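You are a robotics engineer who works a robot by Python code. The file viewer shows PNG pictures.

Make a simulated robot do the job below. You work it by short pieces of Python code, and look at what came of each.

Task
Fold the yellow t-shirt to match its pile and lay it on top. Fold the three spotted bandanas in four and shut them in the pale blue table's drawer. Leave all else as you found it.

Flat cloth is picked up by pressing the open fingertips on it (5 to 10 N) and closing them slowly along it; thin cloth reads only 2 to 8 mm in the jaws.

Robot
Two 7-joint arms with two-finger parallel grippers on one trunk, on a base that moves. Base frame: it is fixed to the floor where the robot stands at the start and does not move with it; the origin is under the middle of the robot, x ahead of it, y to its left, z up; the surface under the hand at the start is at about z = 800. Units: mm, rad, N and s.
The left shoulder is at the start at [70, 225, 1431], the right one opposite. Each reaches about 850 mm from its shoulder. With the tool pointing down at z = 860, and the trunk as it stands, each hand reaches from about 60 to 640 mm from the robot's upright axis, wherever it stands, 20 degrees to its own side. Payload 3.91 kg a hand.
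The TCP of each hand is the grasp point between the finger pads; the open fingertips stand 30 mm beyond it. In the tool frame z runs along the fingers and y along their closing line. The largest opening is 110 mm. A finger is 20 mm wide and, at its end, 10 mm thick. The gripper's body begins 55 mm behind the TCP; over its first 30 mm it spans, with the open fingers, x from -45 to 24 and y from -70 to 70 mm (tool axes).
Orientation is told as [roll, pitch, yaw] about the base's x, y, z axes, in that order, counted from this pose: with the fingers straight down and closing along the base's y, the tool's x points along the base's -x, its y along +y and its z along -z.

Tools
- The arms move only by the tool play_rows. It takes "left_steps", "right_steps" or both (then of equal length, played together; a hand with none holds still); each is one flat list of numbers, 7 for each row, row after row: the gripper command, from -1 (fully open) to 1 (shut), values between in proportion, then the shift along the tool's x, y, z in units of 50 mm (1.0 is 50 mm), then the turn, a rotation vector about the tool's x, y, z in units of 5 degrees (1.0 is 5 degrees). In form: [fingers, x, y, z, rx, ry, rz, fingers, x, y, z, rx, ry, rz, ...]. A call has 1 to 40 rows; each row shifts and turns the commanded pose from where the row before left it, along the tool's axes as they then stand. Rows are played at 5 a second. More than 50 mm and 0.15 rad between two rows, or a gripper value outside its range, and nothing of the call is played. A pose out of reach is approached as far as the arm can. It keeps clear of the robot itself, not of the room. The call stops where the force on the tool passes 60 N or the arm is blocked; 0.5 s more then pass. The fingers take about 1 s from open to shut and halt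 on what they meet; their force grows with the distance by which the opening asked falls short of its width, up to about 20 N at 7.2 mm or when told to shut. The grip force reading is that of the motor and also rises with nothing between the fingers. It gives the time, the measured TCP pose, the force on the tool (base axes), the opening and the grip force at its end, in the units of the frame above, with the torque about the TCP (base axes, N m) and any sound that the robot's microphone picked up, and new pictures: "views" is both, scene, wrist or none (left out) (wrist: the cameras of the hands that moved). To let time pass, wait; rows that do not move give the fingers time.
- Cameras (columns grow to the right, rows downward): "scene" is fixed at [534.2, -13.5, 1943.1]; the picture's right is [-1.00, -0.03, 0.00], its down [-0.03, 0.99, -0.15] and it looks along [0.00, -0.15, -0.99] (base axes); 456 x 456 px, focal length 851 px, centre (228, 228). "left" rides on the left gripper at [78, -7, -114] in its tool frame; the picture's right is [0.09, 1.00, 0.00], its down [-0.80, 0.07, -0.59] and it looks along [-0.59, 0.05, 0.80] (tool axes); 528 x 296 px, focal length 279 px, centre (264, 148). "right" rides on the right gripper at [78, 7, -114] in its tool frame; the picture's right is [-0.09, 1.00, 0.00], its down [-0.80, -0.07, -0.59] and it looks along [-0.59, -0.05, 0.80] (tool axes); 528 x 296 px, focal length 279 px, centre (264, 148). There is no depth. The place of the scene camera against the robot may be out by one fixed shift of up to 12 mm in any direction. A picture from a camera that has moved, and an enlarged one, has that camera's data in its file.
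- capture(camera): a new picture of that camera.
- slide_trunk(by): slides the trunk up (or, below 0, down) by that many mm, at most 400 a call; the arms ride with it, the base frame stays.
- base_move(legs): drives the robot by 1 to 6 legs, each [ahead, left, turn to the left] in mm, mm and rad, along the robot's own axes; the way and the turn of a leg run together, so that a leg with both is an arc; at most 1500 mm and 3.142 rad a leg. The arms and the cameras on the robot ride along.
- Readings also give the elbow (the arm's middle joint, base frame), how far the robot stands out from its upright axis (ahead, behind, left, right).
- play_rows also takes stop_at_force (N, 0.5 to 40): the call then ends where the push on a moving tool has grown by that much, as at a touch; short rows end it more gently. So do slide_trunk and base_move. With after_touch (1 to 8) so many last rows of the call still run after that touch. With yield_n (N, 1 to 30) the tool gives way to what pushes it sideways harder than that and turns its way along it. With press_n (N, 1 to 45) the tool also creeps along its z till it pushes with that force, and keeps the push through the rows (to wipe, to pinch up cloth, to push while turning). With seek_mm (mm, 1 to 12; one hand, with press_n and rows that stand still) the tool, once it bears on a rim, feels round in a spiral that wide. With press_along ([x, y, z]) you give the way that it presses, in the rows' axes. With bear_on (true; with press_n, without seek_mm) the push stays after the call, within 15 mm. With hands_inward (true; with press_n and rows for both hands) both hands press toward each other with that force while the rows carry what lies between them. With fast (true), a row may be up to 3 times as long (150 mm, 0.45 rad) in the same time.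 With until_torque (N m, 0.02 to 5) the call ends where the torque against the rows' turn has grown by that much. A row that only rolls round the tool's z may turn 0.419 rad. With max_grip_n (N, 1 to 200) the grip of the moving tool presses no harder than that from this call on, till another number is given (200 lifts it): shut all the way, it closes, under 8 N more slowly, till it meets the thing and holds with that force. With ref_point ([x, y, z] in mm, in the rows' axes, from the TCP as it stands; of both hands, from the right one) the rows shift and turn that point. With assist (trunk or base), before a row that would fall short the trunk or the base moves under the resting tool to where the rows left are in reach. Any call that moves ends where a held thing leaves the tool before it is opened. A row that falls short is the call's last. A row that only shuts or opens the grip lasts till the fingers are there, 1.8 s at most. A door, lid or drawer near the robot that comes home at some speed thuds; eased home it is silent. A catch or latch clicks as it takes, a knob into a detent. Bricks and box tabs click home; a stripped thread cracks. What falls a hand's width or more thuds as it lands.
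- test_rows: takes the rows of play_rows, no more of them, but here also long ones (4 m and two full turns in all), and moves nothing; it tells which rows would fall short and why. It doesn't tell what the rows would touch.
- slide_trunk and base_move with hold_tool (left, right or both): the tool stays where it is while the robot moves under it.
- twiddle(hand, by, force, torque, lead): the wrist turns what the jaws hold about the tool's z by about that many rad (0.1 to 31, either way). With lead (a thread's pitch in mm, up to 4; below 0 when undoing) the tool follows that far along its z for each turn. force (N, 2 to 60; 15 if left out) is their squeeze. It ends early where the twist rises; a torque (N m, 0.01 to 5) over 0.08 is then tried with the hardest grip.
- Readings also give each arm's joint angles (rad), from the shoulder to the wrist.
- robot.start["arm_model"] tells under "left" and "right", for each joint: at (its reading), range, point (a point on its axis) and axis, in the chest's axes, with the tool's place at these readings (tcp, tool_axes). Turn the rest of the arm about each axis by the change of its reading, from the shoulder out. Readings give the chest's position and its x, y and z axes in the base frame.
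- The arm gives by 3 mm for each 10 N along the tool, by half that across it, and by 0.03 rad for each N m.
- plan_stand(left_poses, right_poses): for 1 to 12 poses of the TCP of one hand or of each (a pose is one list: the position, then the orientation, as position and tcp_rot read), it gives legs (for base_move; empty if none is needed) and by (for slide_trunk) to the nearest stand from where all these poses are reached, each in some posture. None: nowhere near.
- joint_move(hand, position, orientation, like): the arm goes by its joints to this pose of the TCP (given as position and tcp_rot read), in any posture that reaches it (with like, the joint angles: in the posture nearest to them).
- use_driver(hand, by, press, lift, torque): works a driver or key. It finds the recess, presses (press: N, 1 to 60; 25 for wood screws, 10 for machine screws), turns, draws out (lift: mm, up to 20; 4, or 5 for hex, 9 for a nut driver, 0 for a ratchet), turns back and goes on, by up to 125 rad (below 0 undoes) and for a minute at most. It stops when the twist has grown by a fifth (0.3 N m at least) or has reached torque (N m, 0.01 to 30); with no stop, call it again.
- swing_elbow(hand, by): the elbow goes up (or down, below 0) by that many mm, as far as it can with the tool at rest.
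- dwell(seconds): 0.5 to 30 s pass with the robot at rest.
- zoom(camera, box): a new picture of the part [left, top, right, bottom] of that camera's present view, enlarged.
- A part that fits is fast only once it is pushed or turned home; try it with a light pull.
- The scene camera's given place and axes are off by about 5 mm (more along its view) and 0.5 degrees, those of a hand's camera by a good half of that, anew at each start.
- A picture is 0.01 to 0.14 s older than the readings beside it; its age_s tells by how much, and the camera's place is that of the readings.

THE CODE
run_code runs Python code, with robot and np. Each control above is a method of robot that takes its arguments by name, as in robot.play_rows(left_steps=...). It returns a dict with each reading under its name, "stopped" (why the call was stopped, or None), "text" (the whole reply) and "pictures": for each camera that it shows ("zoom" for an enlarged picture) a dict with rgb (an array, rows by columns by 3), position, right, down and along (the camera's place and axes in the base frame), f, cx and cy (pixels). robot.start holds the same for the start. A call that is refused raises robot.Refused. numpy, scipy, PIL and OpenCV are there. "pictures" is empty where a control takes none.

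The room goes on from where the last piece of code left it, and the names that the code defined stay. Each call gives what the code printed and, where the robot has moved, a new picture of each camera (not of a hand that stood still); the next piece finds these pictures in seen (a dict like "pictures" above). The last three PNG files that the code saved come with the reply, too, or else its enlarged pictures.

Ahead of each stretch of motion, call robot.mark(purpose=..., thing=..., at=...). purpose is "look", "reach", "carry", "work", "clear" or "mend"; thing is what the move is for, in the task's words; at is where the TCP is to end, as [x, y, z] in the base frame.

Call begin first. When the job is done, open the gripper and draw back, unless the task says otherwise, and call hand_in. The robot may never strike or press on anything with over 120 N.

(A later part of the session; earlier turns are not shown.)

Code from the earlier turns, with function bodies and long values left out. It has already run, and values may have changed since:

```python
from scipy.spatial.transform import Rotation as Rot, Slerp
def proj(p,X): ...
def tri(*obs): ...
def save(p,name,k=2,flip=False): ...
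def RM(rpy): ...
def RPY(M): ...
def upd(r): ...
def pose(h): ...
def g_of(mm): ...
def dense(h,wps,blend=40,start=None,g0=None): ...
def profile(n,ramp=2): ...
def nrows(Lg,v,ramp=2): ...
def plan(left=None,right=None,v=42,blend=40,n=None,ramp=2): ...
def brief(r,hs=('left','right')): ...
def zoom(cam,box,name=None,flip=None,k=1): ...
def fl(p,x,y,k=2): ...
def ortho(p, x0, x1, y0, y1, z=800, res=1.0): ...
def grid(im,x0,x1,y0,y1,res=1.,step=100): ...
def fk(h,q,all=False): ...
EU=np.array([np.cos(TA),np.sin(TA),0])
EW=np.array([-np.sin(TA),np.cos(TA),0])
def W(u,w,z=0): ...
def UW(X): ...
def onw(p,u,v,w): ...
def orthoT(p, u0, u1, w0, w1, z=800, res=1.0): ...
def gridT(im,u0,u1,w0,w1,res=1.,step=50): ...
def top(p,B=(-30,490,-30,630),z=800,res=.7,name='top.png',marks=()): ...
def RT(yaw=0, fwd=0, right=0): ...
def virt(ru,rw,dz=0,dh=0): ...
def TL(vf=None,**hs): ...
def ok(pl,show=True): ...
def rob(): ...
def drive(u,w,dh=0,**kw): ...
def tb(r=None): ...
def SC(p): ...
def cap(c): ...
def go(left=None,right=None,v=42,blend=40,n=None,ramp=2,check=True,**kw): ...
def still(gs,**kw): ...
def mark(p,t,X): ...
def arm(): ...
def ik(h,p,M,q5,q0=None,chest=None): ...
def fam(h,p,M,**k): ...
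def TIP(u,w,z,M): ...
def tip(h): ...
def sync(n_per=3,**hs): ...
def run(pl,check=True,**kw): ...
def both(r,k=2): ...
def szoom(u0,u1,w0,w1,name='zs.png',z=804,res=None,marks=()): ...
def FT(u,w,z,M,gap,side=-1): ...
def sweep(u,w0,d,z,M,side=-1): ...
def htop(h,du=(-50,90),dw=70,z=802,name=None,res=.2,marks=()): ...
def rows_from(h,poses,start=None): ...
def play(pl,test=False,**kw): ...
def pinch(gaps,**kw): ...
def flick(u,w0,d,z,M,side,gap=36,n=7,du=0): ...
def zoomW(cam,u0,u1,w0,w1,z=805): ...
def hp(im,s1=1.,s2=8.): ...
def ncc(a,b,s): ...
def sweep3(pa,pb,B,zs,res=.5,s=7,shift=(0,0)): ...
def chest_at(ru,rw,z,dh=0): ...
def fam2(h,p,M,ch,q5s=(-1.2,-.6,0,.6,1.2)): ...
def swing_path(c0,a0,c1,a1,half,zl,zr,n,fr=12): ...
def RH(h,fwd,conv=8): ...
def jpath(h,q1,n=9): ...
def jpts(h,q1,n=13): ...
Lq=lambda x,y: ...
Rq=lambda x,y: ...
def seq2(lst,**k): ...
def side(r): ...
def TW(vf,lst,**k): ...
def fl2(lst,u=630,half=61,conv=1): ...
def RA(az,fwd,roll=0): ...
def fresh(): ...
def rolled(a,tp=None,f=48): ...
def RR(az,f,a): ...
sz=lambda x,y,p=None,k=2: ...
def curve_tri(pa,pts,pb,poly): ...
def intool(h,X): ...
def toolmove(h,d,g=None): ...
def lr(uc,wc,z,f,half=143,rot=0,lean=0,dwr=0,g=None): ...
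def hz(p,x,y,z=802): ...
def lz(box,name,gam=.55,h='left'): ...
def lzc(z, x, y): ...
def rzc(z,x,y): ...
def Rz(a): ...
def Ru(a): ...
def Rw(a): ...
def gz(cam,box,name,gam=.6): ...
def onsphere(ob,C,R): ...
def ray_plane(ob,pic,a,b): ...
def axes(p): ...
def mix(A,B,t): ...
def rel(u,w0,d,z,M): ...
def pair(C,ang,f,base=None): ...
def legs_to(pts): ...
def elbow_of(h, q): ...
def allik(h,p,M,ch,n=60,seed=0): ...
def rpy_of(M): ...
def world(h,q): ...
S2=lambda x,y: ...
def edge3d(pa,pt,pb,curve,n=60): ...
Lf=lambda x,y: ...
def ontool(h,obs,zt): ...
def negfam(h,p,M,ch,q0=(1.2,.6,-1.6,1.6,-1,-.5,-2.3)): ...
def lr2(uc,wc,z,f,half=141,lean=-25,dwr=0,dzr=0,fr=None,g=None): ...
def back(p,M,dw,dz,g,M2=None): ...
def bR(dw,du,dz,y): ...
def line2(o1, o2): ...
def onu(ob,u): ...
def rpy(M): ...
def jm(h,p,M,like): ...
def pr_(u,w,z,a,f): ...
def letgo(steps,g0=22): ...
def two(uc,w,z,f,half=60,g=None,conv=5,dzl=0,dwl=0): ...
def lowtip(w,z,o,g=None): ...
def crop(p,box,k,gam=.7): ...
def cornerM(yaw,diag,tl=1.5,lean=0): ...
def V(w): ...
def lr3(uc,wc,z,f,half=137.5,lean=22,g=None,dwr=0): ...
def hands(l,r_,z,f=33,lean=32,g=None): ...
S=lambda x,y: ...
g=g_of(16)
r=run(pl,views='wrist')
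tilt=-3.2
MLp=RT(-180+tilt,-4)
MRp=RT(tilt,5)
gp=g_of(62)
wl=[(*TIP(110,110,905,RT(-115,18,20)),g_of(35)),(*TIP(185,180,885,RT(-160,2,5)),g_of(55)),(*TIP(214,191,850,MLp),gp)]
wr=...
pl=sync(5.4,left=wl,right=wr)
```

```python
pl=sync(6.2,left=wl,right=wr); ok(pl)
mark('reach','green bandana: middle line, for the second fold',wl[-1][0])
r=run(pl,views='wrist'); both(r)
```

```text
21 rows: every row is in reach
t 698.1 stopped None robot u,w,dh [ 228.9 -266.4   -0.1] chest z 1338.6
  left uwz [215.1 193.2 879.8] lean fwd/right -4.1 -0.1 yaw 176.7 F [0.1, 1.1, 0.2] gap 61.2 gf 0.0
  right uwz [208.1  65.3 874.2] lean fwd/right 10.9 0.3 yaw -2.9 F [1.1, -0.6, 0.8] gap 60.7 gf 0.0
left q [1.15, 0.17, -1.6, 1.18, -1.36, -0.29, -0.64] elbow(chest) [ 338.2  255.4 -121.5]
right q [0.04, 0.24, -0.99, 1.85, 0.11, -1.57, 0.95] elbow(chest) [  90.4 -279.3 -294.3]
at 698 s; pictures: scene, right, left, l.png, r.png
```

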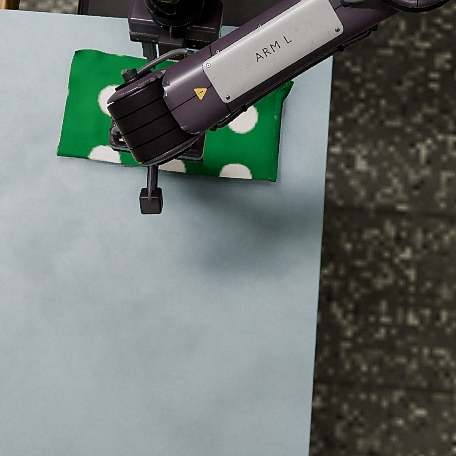

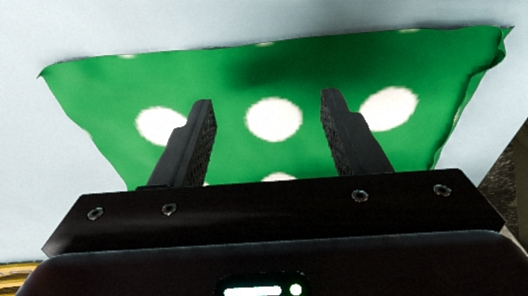

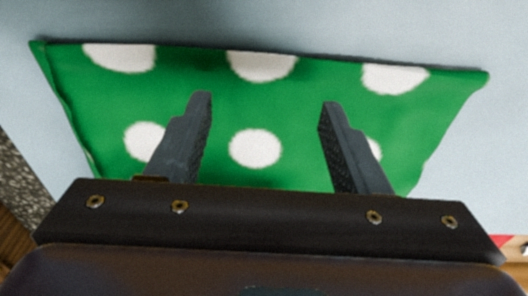

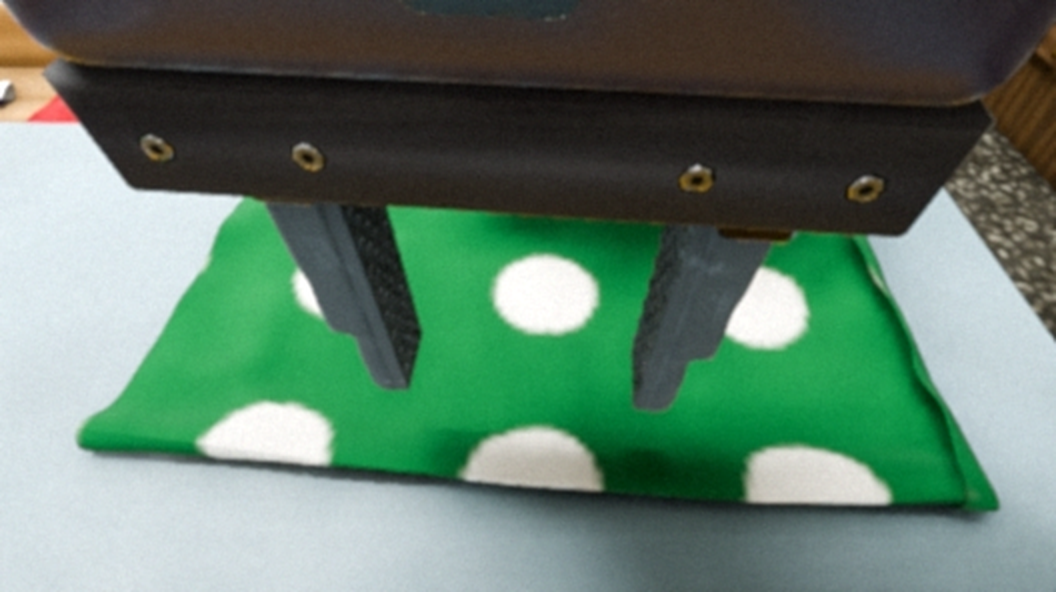

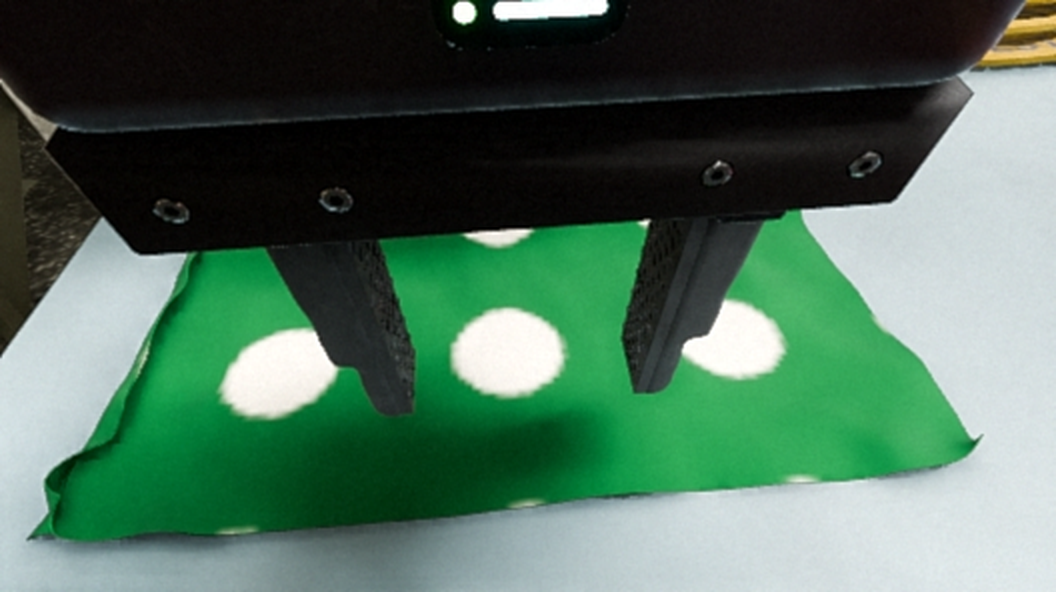

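```python
wl=[(*TIP(214.5,190.5,809,MLp),gp)]; wr=[(*TIP(208,74.5,809,MRp),gp)]
pl=plan(left=wl,right=wr,n=5); ok(pl)
mark('reach','green bandana: middle line, for the second fold',wl[-1][0])
r=run(pl)
r=pinch({'left':62,'right':62},force=7)
```

```text
5 rows: every row is in reach
t 699.4 stopped None robot u,w,dh [ 228.9 -266.4   -0.1] chest z 1338.9
  left uwz [214.2 193.  839.1] lean fwd/right -4.1 -0.1 yaw 176.7 F [-0.1, 1.4, 1.3] gap 61.2 gf 0.1
  right uwz [207.2  72.4 838.8] lean fwd/right 4.7 -0.1 yaw -3.3 F [-0.2, -0.9, -0.4] gap 60.7 gf 0.1
left q [1.14, 0.12, -1.73, 1.09, -1.23, -0.22, -0.68] elbow(chest) [ 336.8  242.3 -126.7]
right q [-0.02, 0.12, -0.84, 1.7, 0.06, -1.54, 0.84] elbow(chest) [  72.6 -245.2 -299.6]
t 711.4 stopped None robot u,w,dh [ 228.9 -266.4   -0.1] chest z 1338.9
  left uwz [215.1 191.8 832.7] lean fwd/right -3.7 0.2 yaw 176.8 F [-0.4, 0.4, 6.8] gap 6.7 gf 9.3
  right uwz [206.9  73.7 832.5] lean fwd/right 5.1 -0.3 yaw -3.6 F [-0.3, -0.3, 6.9] gap 3.4 gf 4.2
left q [1.13, 0.12, -1.73, 1.07, -1.21, -0.23, -0.69] elbow(chest) [ 337.5  241.3 -130.2]
right q [-0.02, 0.12, -0.84, 1.68, 0.06, -1.52, 0.84] elbow(chest) [  75.  -245.1 -299.7]
at 711 s; pictures: scene, right, left, l.png, r.png
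```

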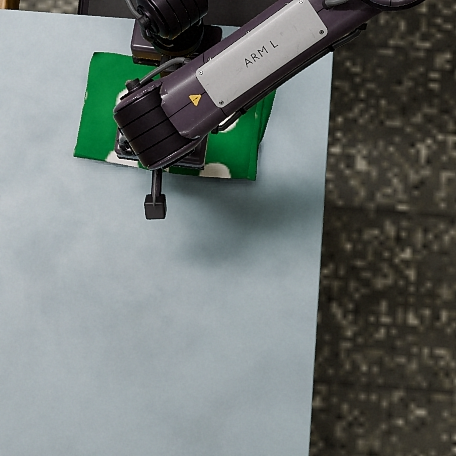

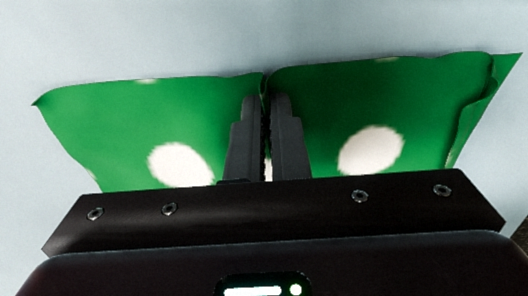

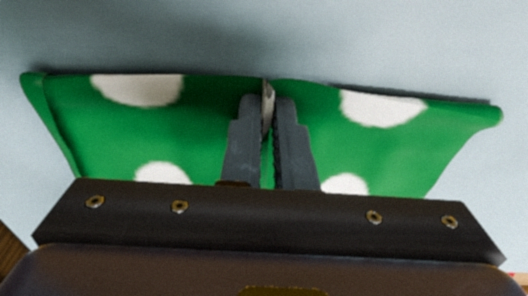

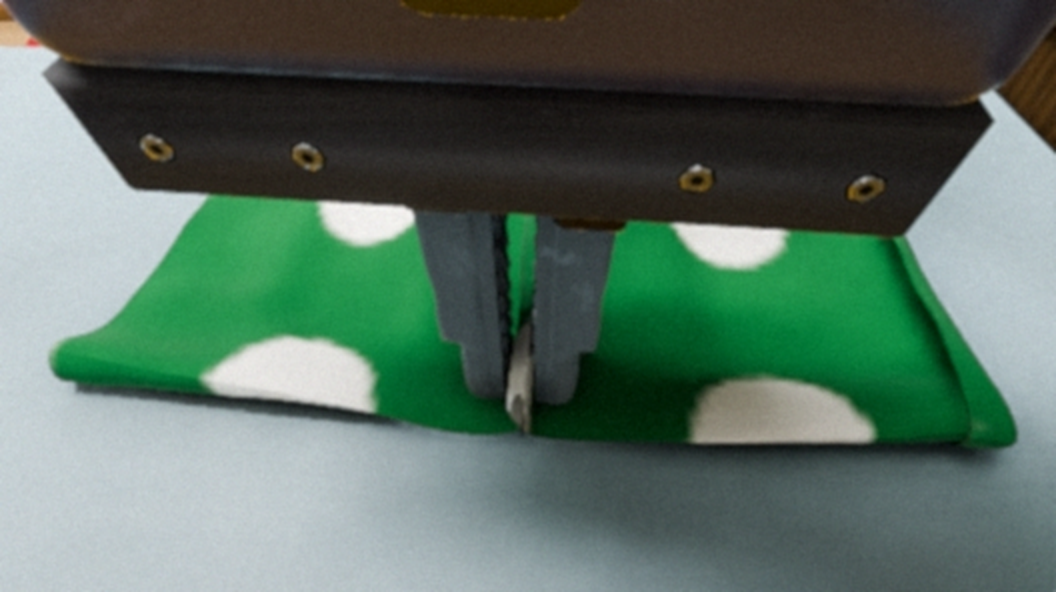

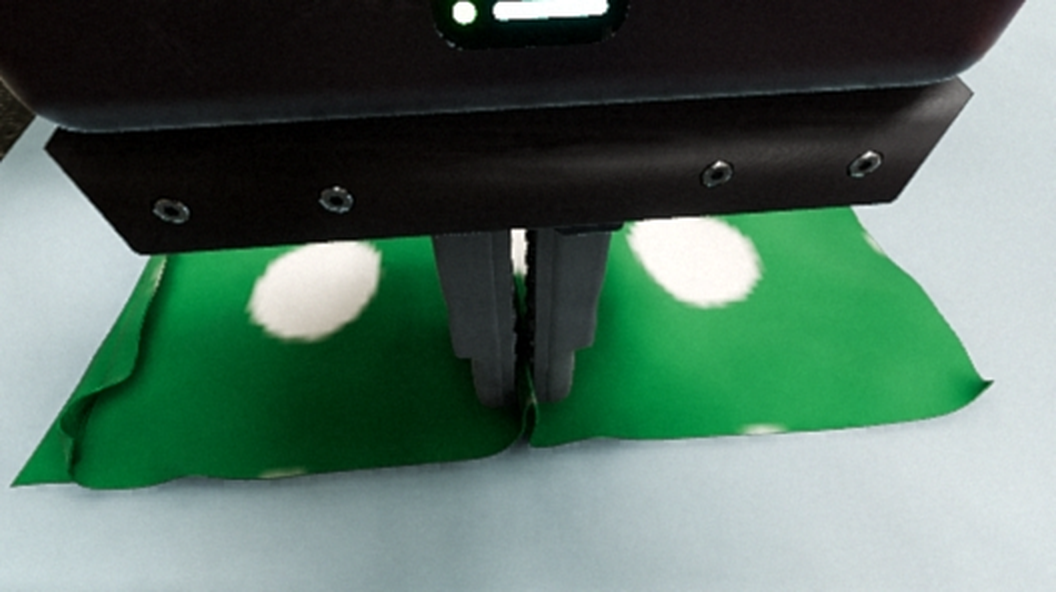

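```python
pLc=r['pictures']['left']; pRc=r['pictures']['right']
print('near ends',hz(pRc,11,486,802).round(1),hz(pRc,75,480,810).round(1),hz(pRc,993,381,815).round(1))
print('far ends',hz(pLc,1016,442,806).round(1),hz(pLc,50,365,810).round(1),hz(pLc,76,388,801).round(1))
pL_,ML=pose('left'); pR_,MR=pose('right')
C0=(pL_+30*ML[:,2]+pR_+30*MR[:,2])/2; BASE=((pL_,ML),(pR_,MR),C0); print(UW(C0))
if hz(pRc,11,486,802)[0]>64:
    a,b=pair(C0+[0,0,40],0,0,BASE)
    pl=plan(left=[a],right=[b],n=5); ok(pl)
    mark('work','green bandana: second fold',a[0]+[0,0,100])
    r=run(pl)
    r=upd(robot.slide_trunk(by=100)); tb(r)
    pLc=cap('left'); pRc=cap('right'); save(pLc,'l.png',2,True); save(pRc,'r.png',2,True)
```

```text
near ends [ 70.2  64.7 802. ] [ 92.5  59.3 810. ] [324.4  47.2 815. ]
far ends [ 88.2 208.3 806. ] [347.9 195.2 810. ] [345.1 197.1 801. ]
[211.  133.1 802.7]
    5 rows: every row is in reach
t 713.0 stopped None robot u,w,dh [ 228.9 -266.4   -0.1] chest z 1338.8
  left uwz [214.6 191.8 872.6] lean fwd/right -3.8 0.1 yaw 176.8 F [1.0, 0.8, -0.4] gap 4.1 gf 4.4
  right uwz [207.2  72.5 871.2] lean fwd/right 5.0 -0.2 yaw -3.6 F [-1.3, 0.1, -2.1] gap 2.9 gf 4.2
left q [1.18, 0.17, -1.68, 1.2, -1.3, -0.23, -0.61] elbow(chest) [ 342.1  255.5 -113.6]
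right q [-0.02, 0.13, -0.84, 1.79, 0.07, -1.62, 0.84] elbow(chest) [  73.7 -248.2 -299.6]
t 714.9 stopped None robot u,w,dh [ 228.9 -266.4   -0.1] chest z 1439.1
  left uwz [214.4 192.2 972.1] lean fwd/right -3.8 0.1 yaw 176.8 F [1.2, 0.1, 0.1] gap 4.1 gf 4.4
  right uwz [207.7  73.3 971. ] lean fwd/right 5.0 -0.3 yaw -3.6 F [-1.2, 0.1, -1.7] gap 2.9 gf 4.1
at 715 s; pictures: scene, right, left, l.png, r.png
```

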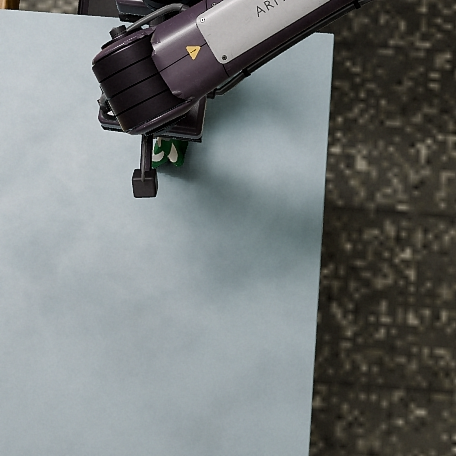

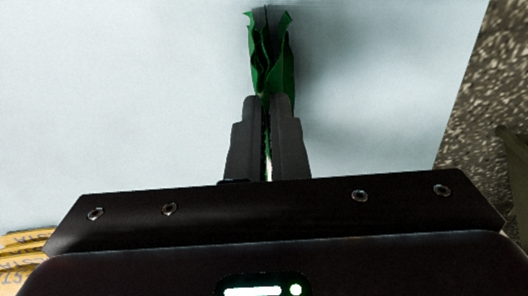

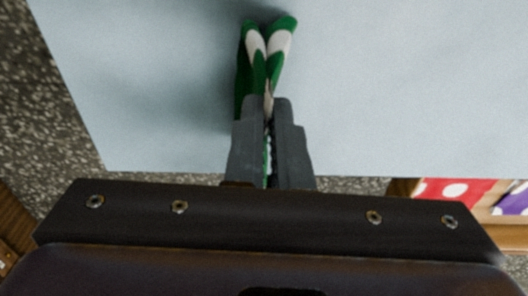

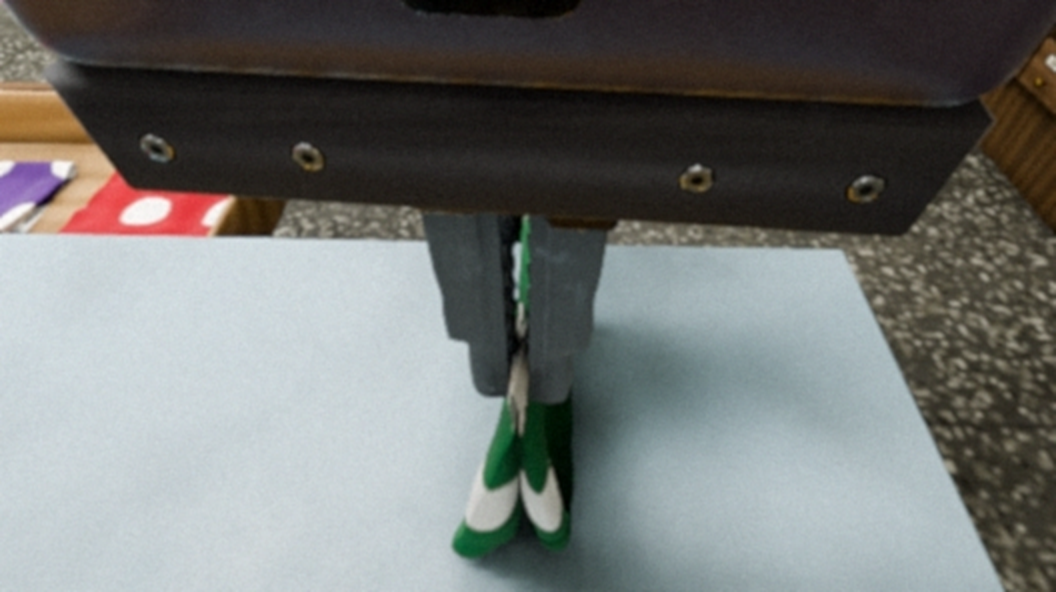

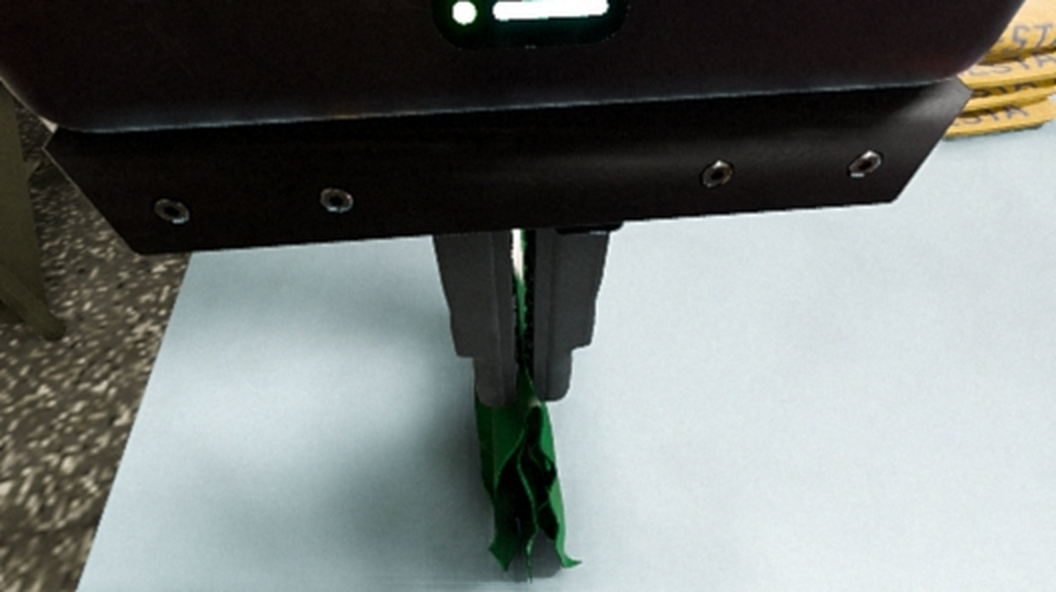

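```python
pRz=gz('right',[220,0,320,125],'R.png',0.4); pLz=gz('left',[220,0,320,125],'L.png',0.5)
```

```text
at 717 s; pictures: R.png, L.png
```

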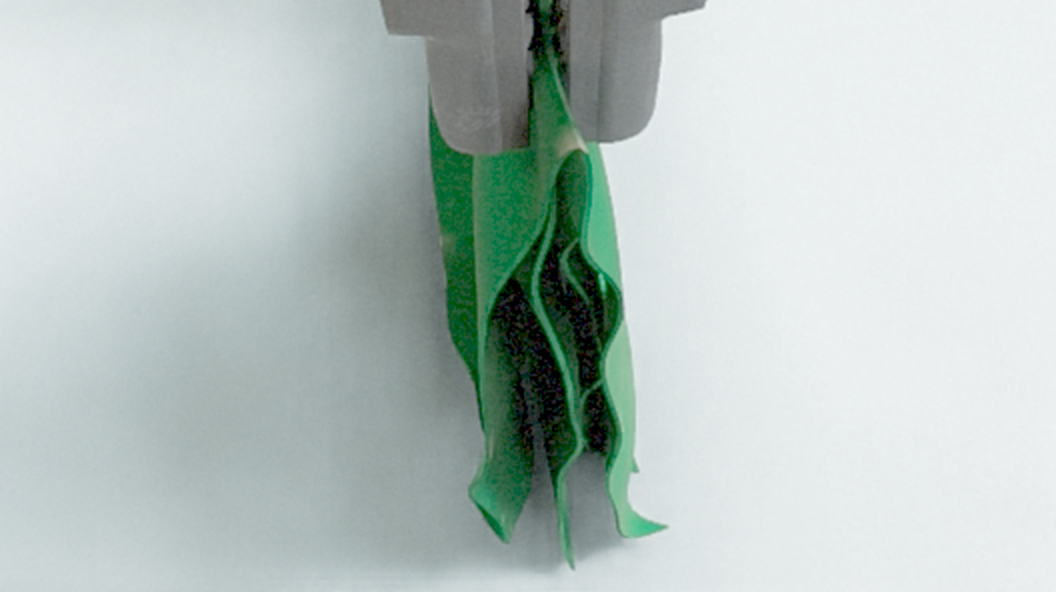

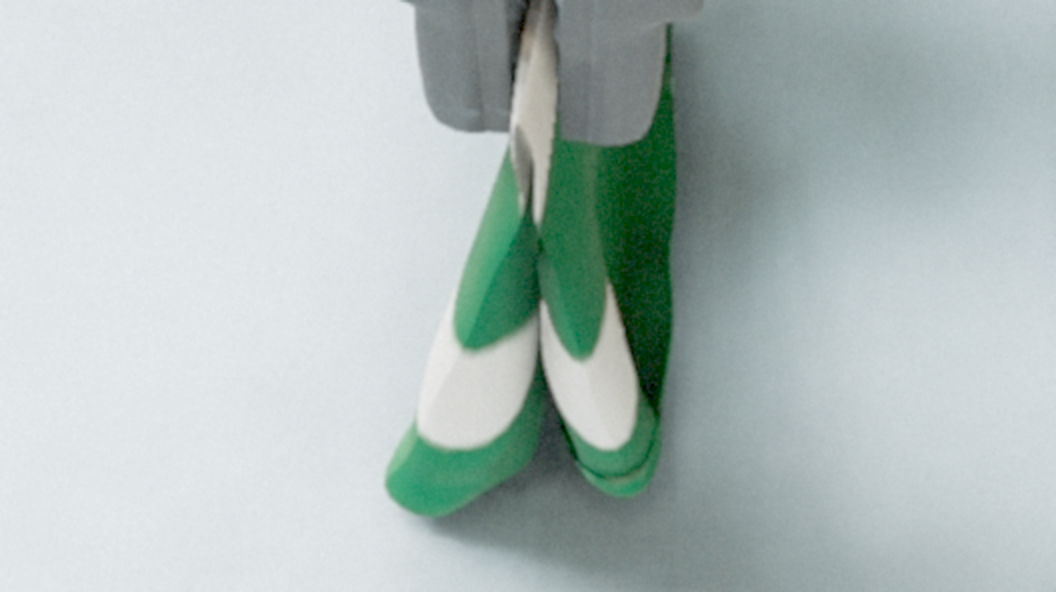

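```python
ang=90-tilt
d_=UW(BASE[0][0]+30*BASE[0][1][:,2])-UW(BASE[1][0]+30*BASE[1][1][:,2]); ang=180-np.degrees(np.arctan2(d_[1],d_[0])); print(ang)
way=[pr_(225,131,957,ang*.3,3),pr_(248,131,970,ang*.65,11),pr_(270,133,978,ang,20)]
pl=sync(4.8,left=[x[0] for x in way],right=[x[1] for x in way]); ok(pl)
mark('carry','green bandana: into the drawer',way[-1][0][0])
r=run(pl,views='wrist'); both(r)
pS=gz('scene',[30,20,210,160],'S.png',0.5)
```

```text
94.21399094357737
    16 rows: every row is in reach
t 720.6 stopped None robot u,w,dh [ 228.9 -266.4   -0.1] chest z 1439.1
  left uwz [ 211.5  122.4 1007. ] lean fwd/right 20.2 4.0 yaw -90.5 F [-0.4, 0.7, -0.8] gap 3.8 gf 4.3
  right uwz [ 329.6  123.1 1006.9] lean fwd/right 19.3 -5.3 yaw 92.6 F [-0.7, -0.2, -0.7] gap 2.9 gf 3.2
left q [0.86, 0.43, -1.44, 1.83, -1.31, -0.98, 1.17] elbow(chest) [ 281.6  333.1 -179.4]
right q [-0.19, 0.28, -0.34, 2.04, -0.74, -1.36, -0.42] elbow(chest) [  30.7 -301.  -287.9]
at 721 s; pictures: scene, right, left, l.png, r.png, S.png
```

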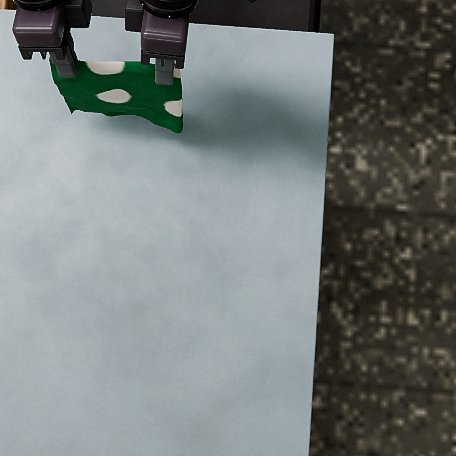

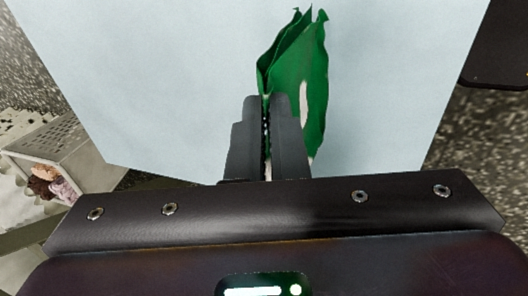

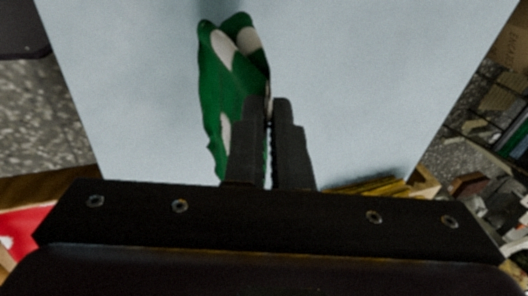

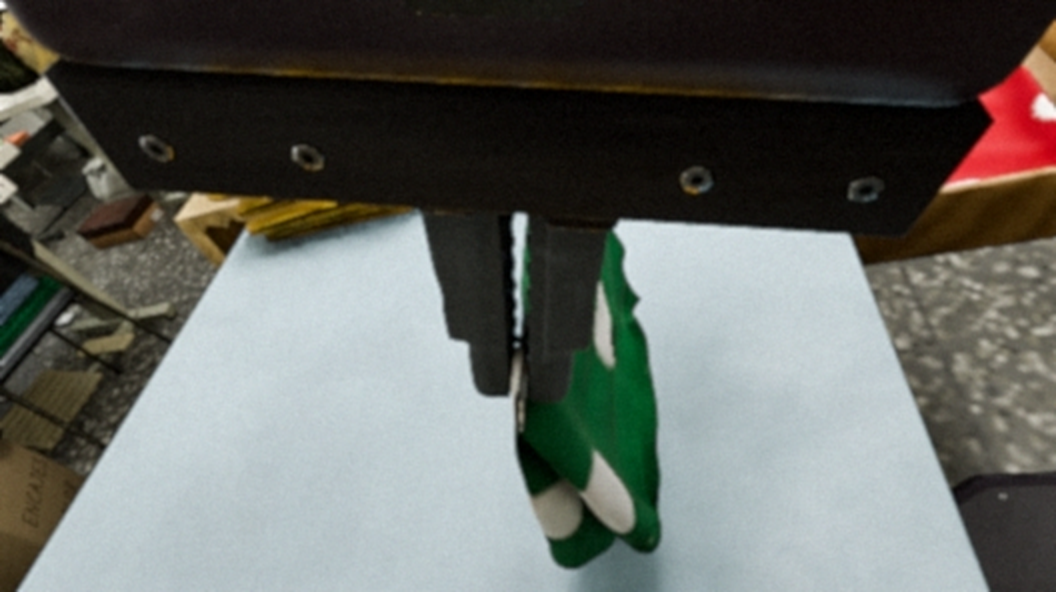

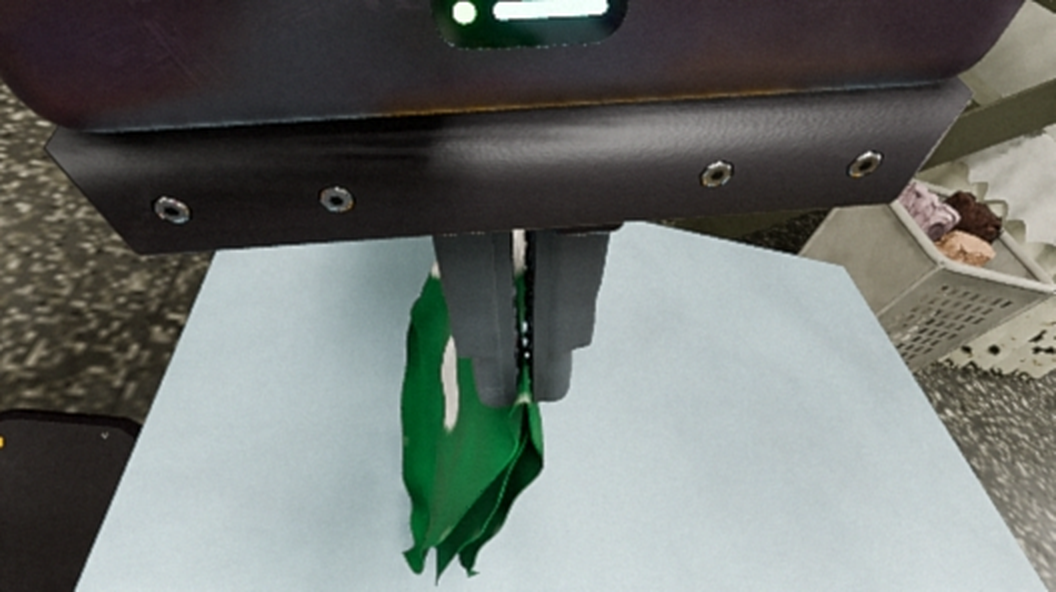

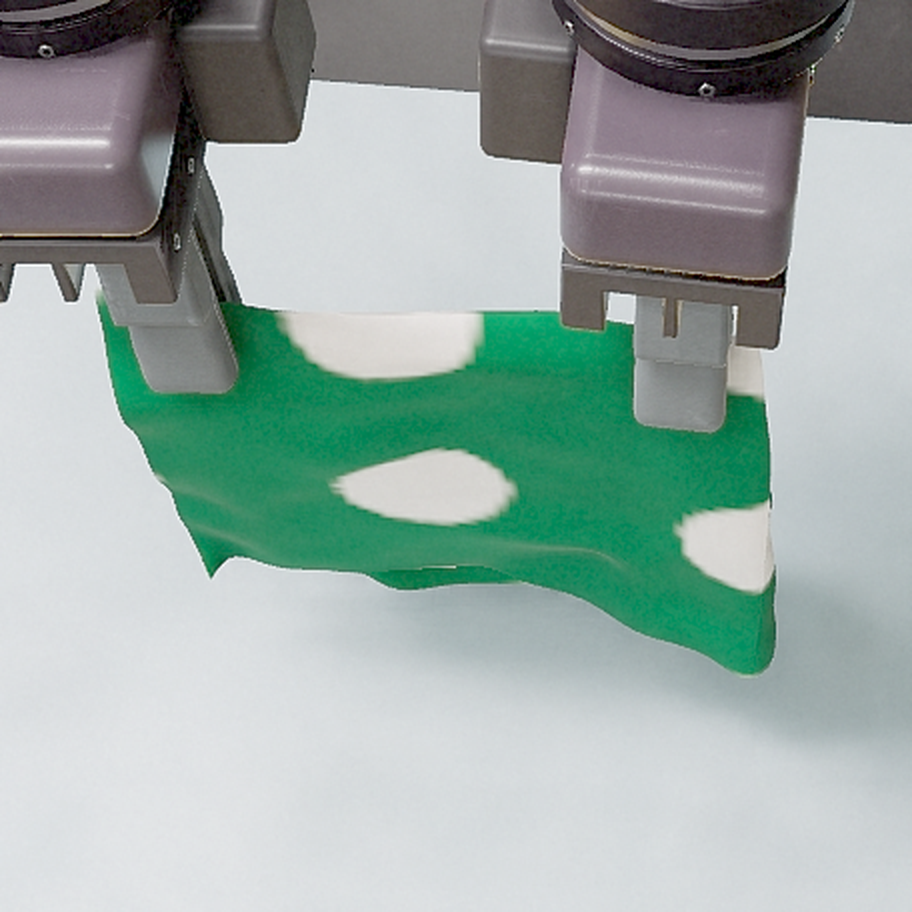

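```python
pRz=gz('right',[240,0,345,125],'R.png',0.35); pS=gz('scene',[55,75,145,140],'S.png',0.45); pLz=gz('left',[180,0,290,180],'L.png',0.4)
```

```text
at 721 s; pictures: R.png, S.png, L.png
```

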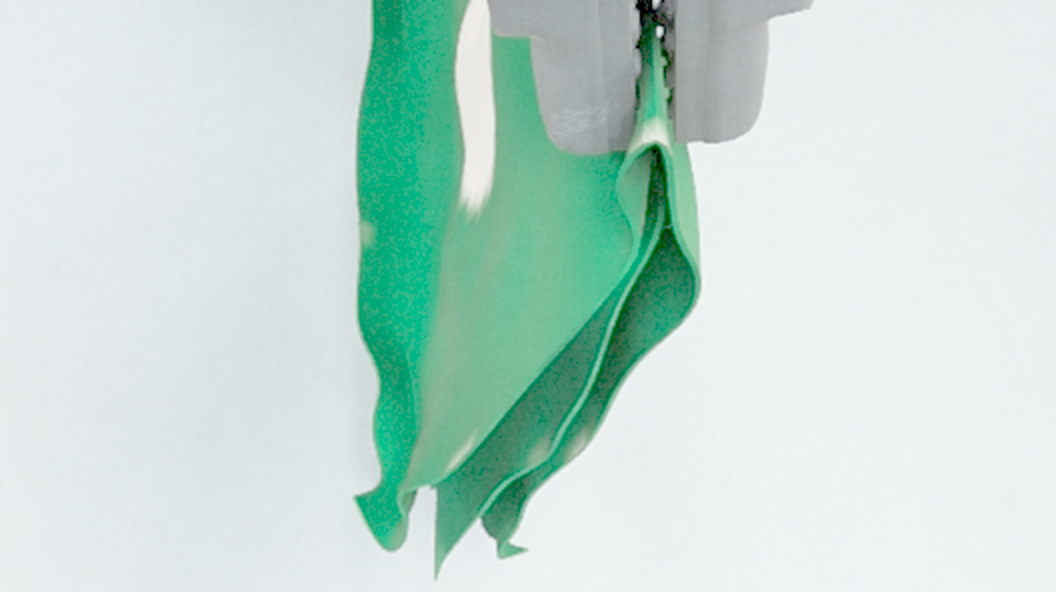

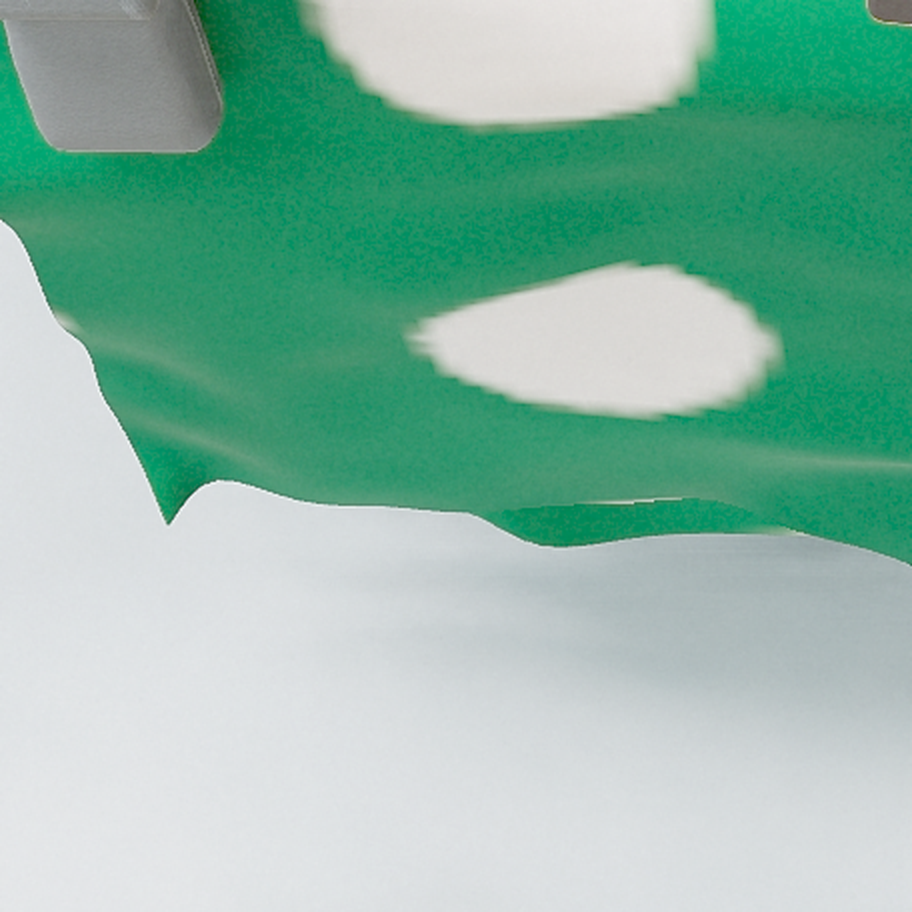

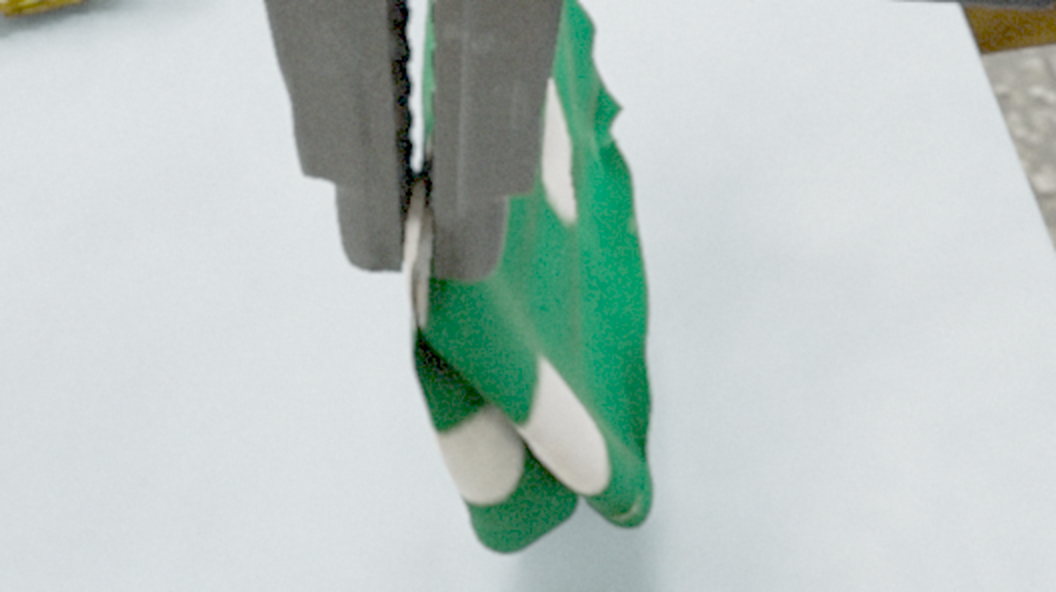

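```python
mark('carry','green bandana: into the drawer',W(748,-116,900))
r=drive(766,-505)
r=upd(robot.slide_trunk(by=-105)); tb(r)
pLc=cap('left'); pRc=cap('right'); save(pLc,'l.png',2,True); save(pRc,'r.png',2,True)
print(tip('left'),tip('right'))
```

```text
t 724.4 stopped None robot u,w,dh [ 775.5 -513.    -0.4] chest z 1439.1
  left uwz [ 759.  -121.  1006.9] lean fwd/right 20.2 4.2 yaw -90.9 F [0.8, 0.0, -0.2] gap 3.8 gf 4.9
  right uwz [ 876.9 -121.  1006.8] lean fwd/right 19.3 -5.2 yaw 92.2 F [0.7, 0.1, -0.9] gap 2.9 gf 4.1
t 726.4 stopped None robot u,w,dh [ 775.6 -513.    -0.4] chest z 1334.1
  left uwz [ 760.6 -121.6  902.7] lean fwd/right 20.3 4.1 yaw -91.0 F [0.8, 1.1, -0.6] gap 3.8 gf 4.5
  right uwz [ 878.1 -121.9  902.3] lean fwd/right 19.3 -5.2 yaw 92.2 F [0.1, -1.9, 0.0] gap 2.9 gf 4.6
[ 762.7 -111.2  874.6] [ 875.5 -112.   874.1]
at 727 s; pictures: scene, right, left, l.png, r.png
```

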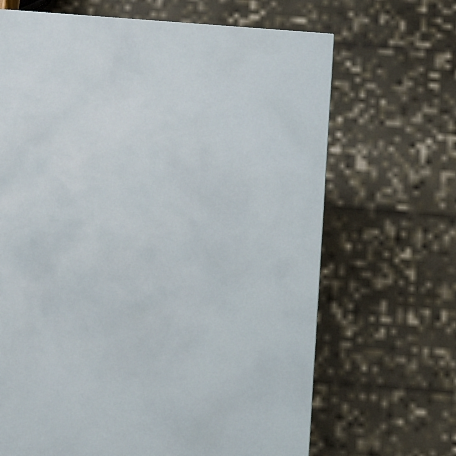

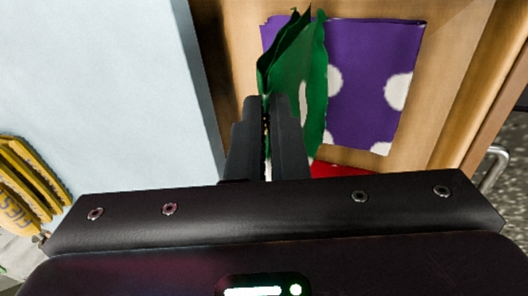

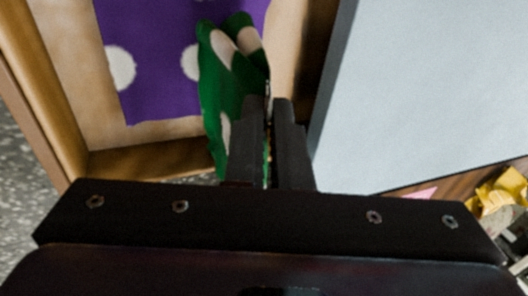

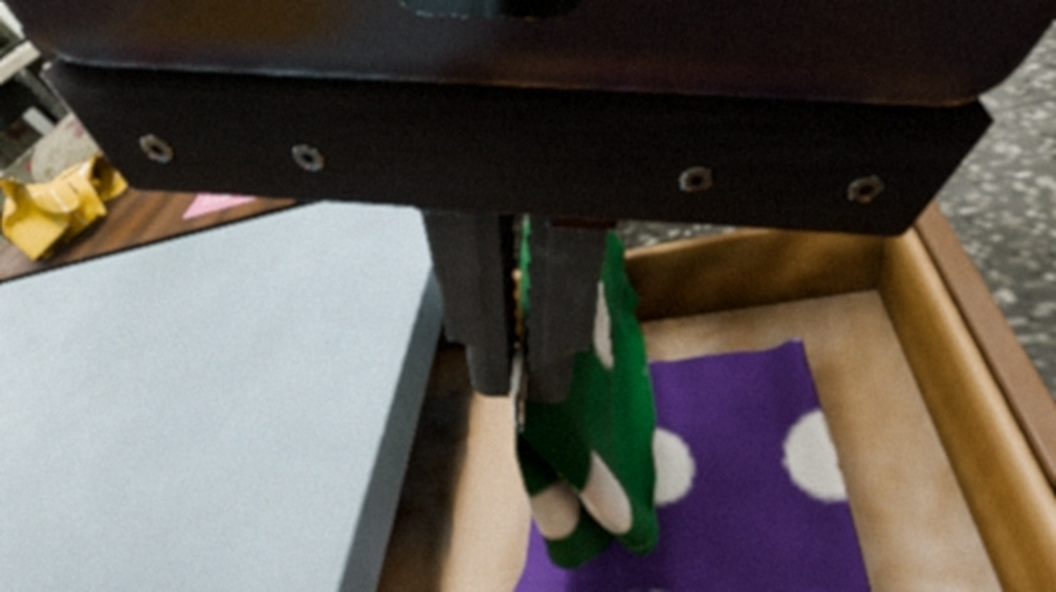

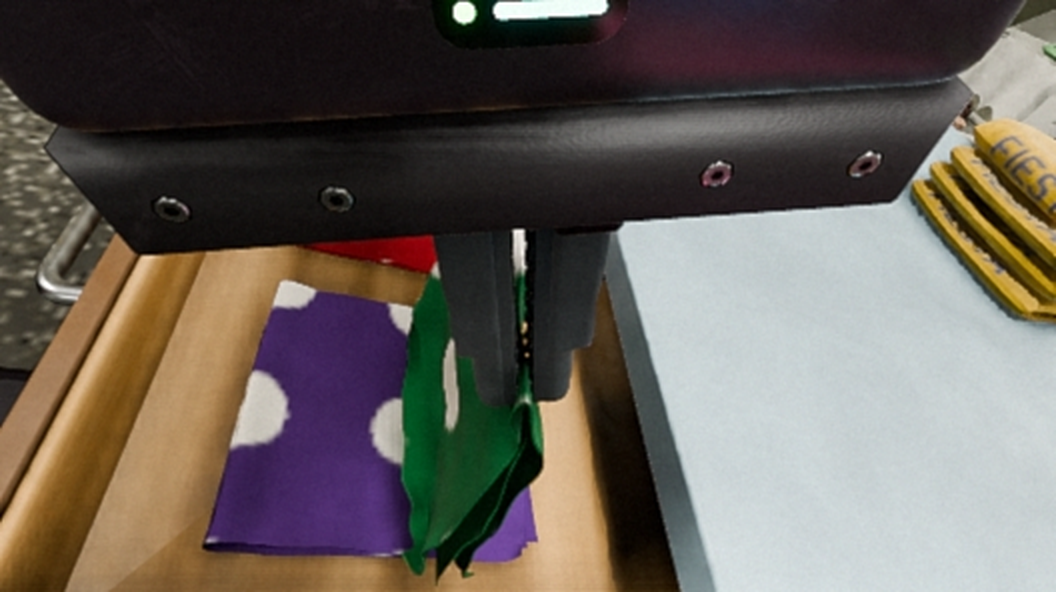

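```python
pts=[(-75,872,20),(-42,860,20),(-58,844,20),(-83,826,20),(-112,802,20),(-142,772,19),(-168,748,18),(-186,735,18)]
way=[pr_(804,w,z,ang,f) for w,z,f in pts]
pl=sync(2.7,left=[x[0] for x in way],right=[x[1] for x in way]); ok(pl)
mark('carry','green bandana: into the drawer',way[-1][0][0])
r=run(pl,views='wrist'); both(r)
```

```text
24 rows: every row is in reach
t 731.8 stopped None robot u,w,dh [ 775.6 -513.    -0.4] chest z 1334.0
  left uwz [ 745.1 -195.7  762.5] lean fwd/right 18.5 4.1 yaw -90.2 F [-0.1, 0.3, 0.6] gap 3.8 gf 4.5
  right uwz [ 864.2 -194.6  762.7] lean fwd/right 17.2 -5.5 yaw 92.1 F [-0.9, 1.5, 0.9] gap 2.9 gf 3.5
left q [0.74, 0.47, -1.83, 1.67, -0.51, -0.99, 0.73] elbow(chest) [ 251.   344.9 -205.5]
right q [-0.06, 0.59, -0.95, 1.78, -0.12, -1.01, -0.42] elbow(chest) [  62.9 -378.3 -257.8]
at 732 s; pictures: scene, right, left, l.png, r.png
```

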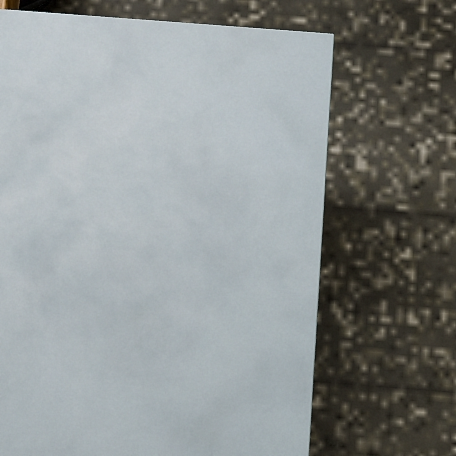

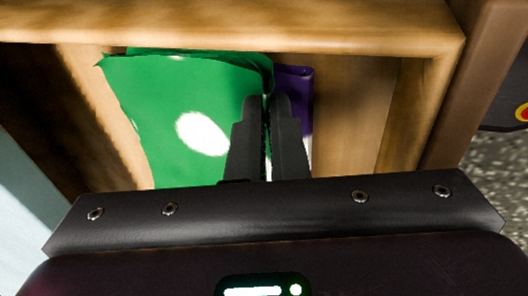

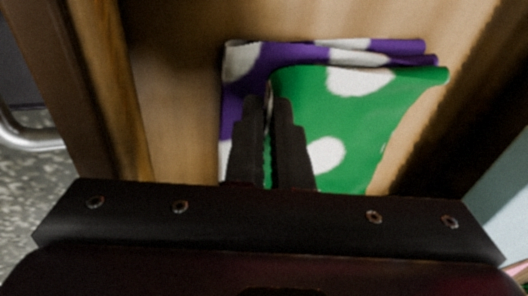

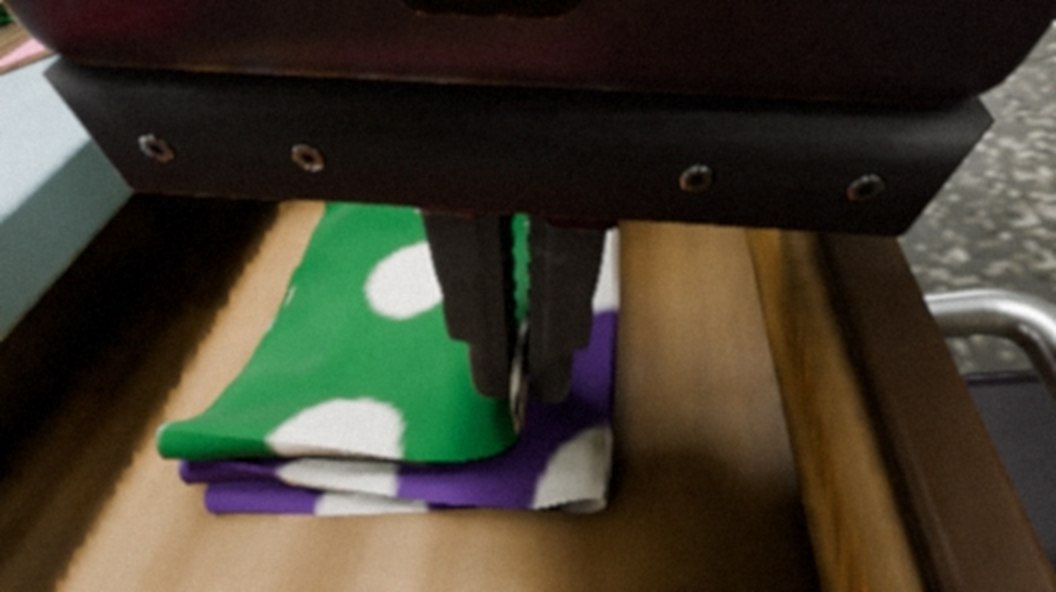

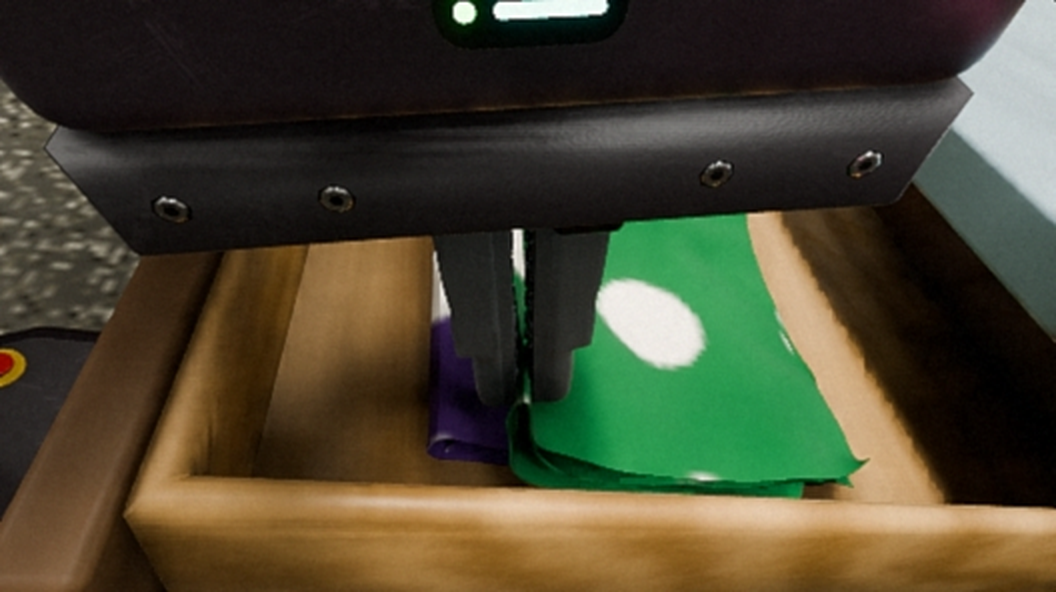

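```python
pl=letgo([(0,0),(0,0),(-1,1),(-6,3),(-12,7),(-19,14),(-24,26),(-26,46),(-26,72),(-24,98),(-22,114)])
mark('clear','green bandana',pl['left'][-1][0])
r=run(pl,views='wrist'); both(r)
top(r['pictures']['left'],B=(660,940,-290,10),z=720,res=.4,name='top.png')
```

```text
t 734.9 stopped None robot u,w,dh [ 775.6 -513.    -0.4] chest z 1333.1
  left uwz [ 744.7 -217.5  877.3] lean fwd/right 18.4 4.1 yaw -90.2 F [0.4, -0.4, -0.5] gap 21.8 gf 0.0
  right uwz [ 864.  -216.9  876.8] lean fwd/right 17.1 -5.5 yaw 92.1 F [-1.2, -1.9, -1.1] gap 22.1 gf 0.1
left q [0.5, 0.51, -1.31, 2.0, -1.31, -1.24, 1.1] elbow(chest) [ 203.   354.1 -234.8]
right q [-0.26, 0.61, -0.69, 2.18, -0.33, -1.29, -0.38] elbow(chest) [  16.8 -386.  -248. ]
at 735 s; pictures: scene, right, left, l.png, r.png, top.png
```

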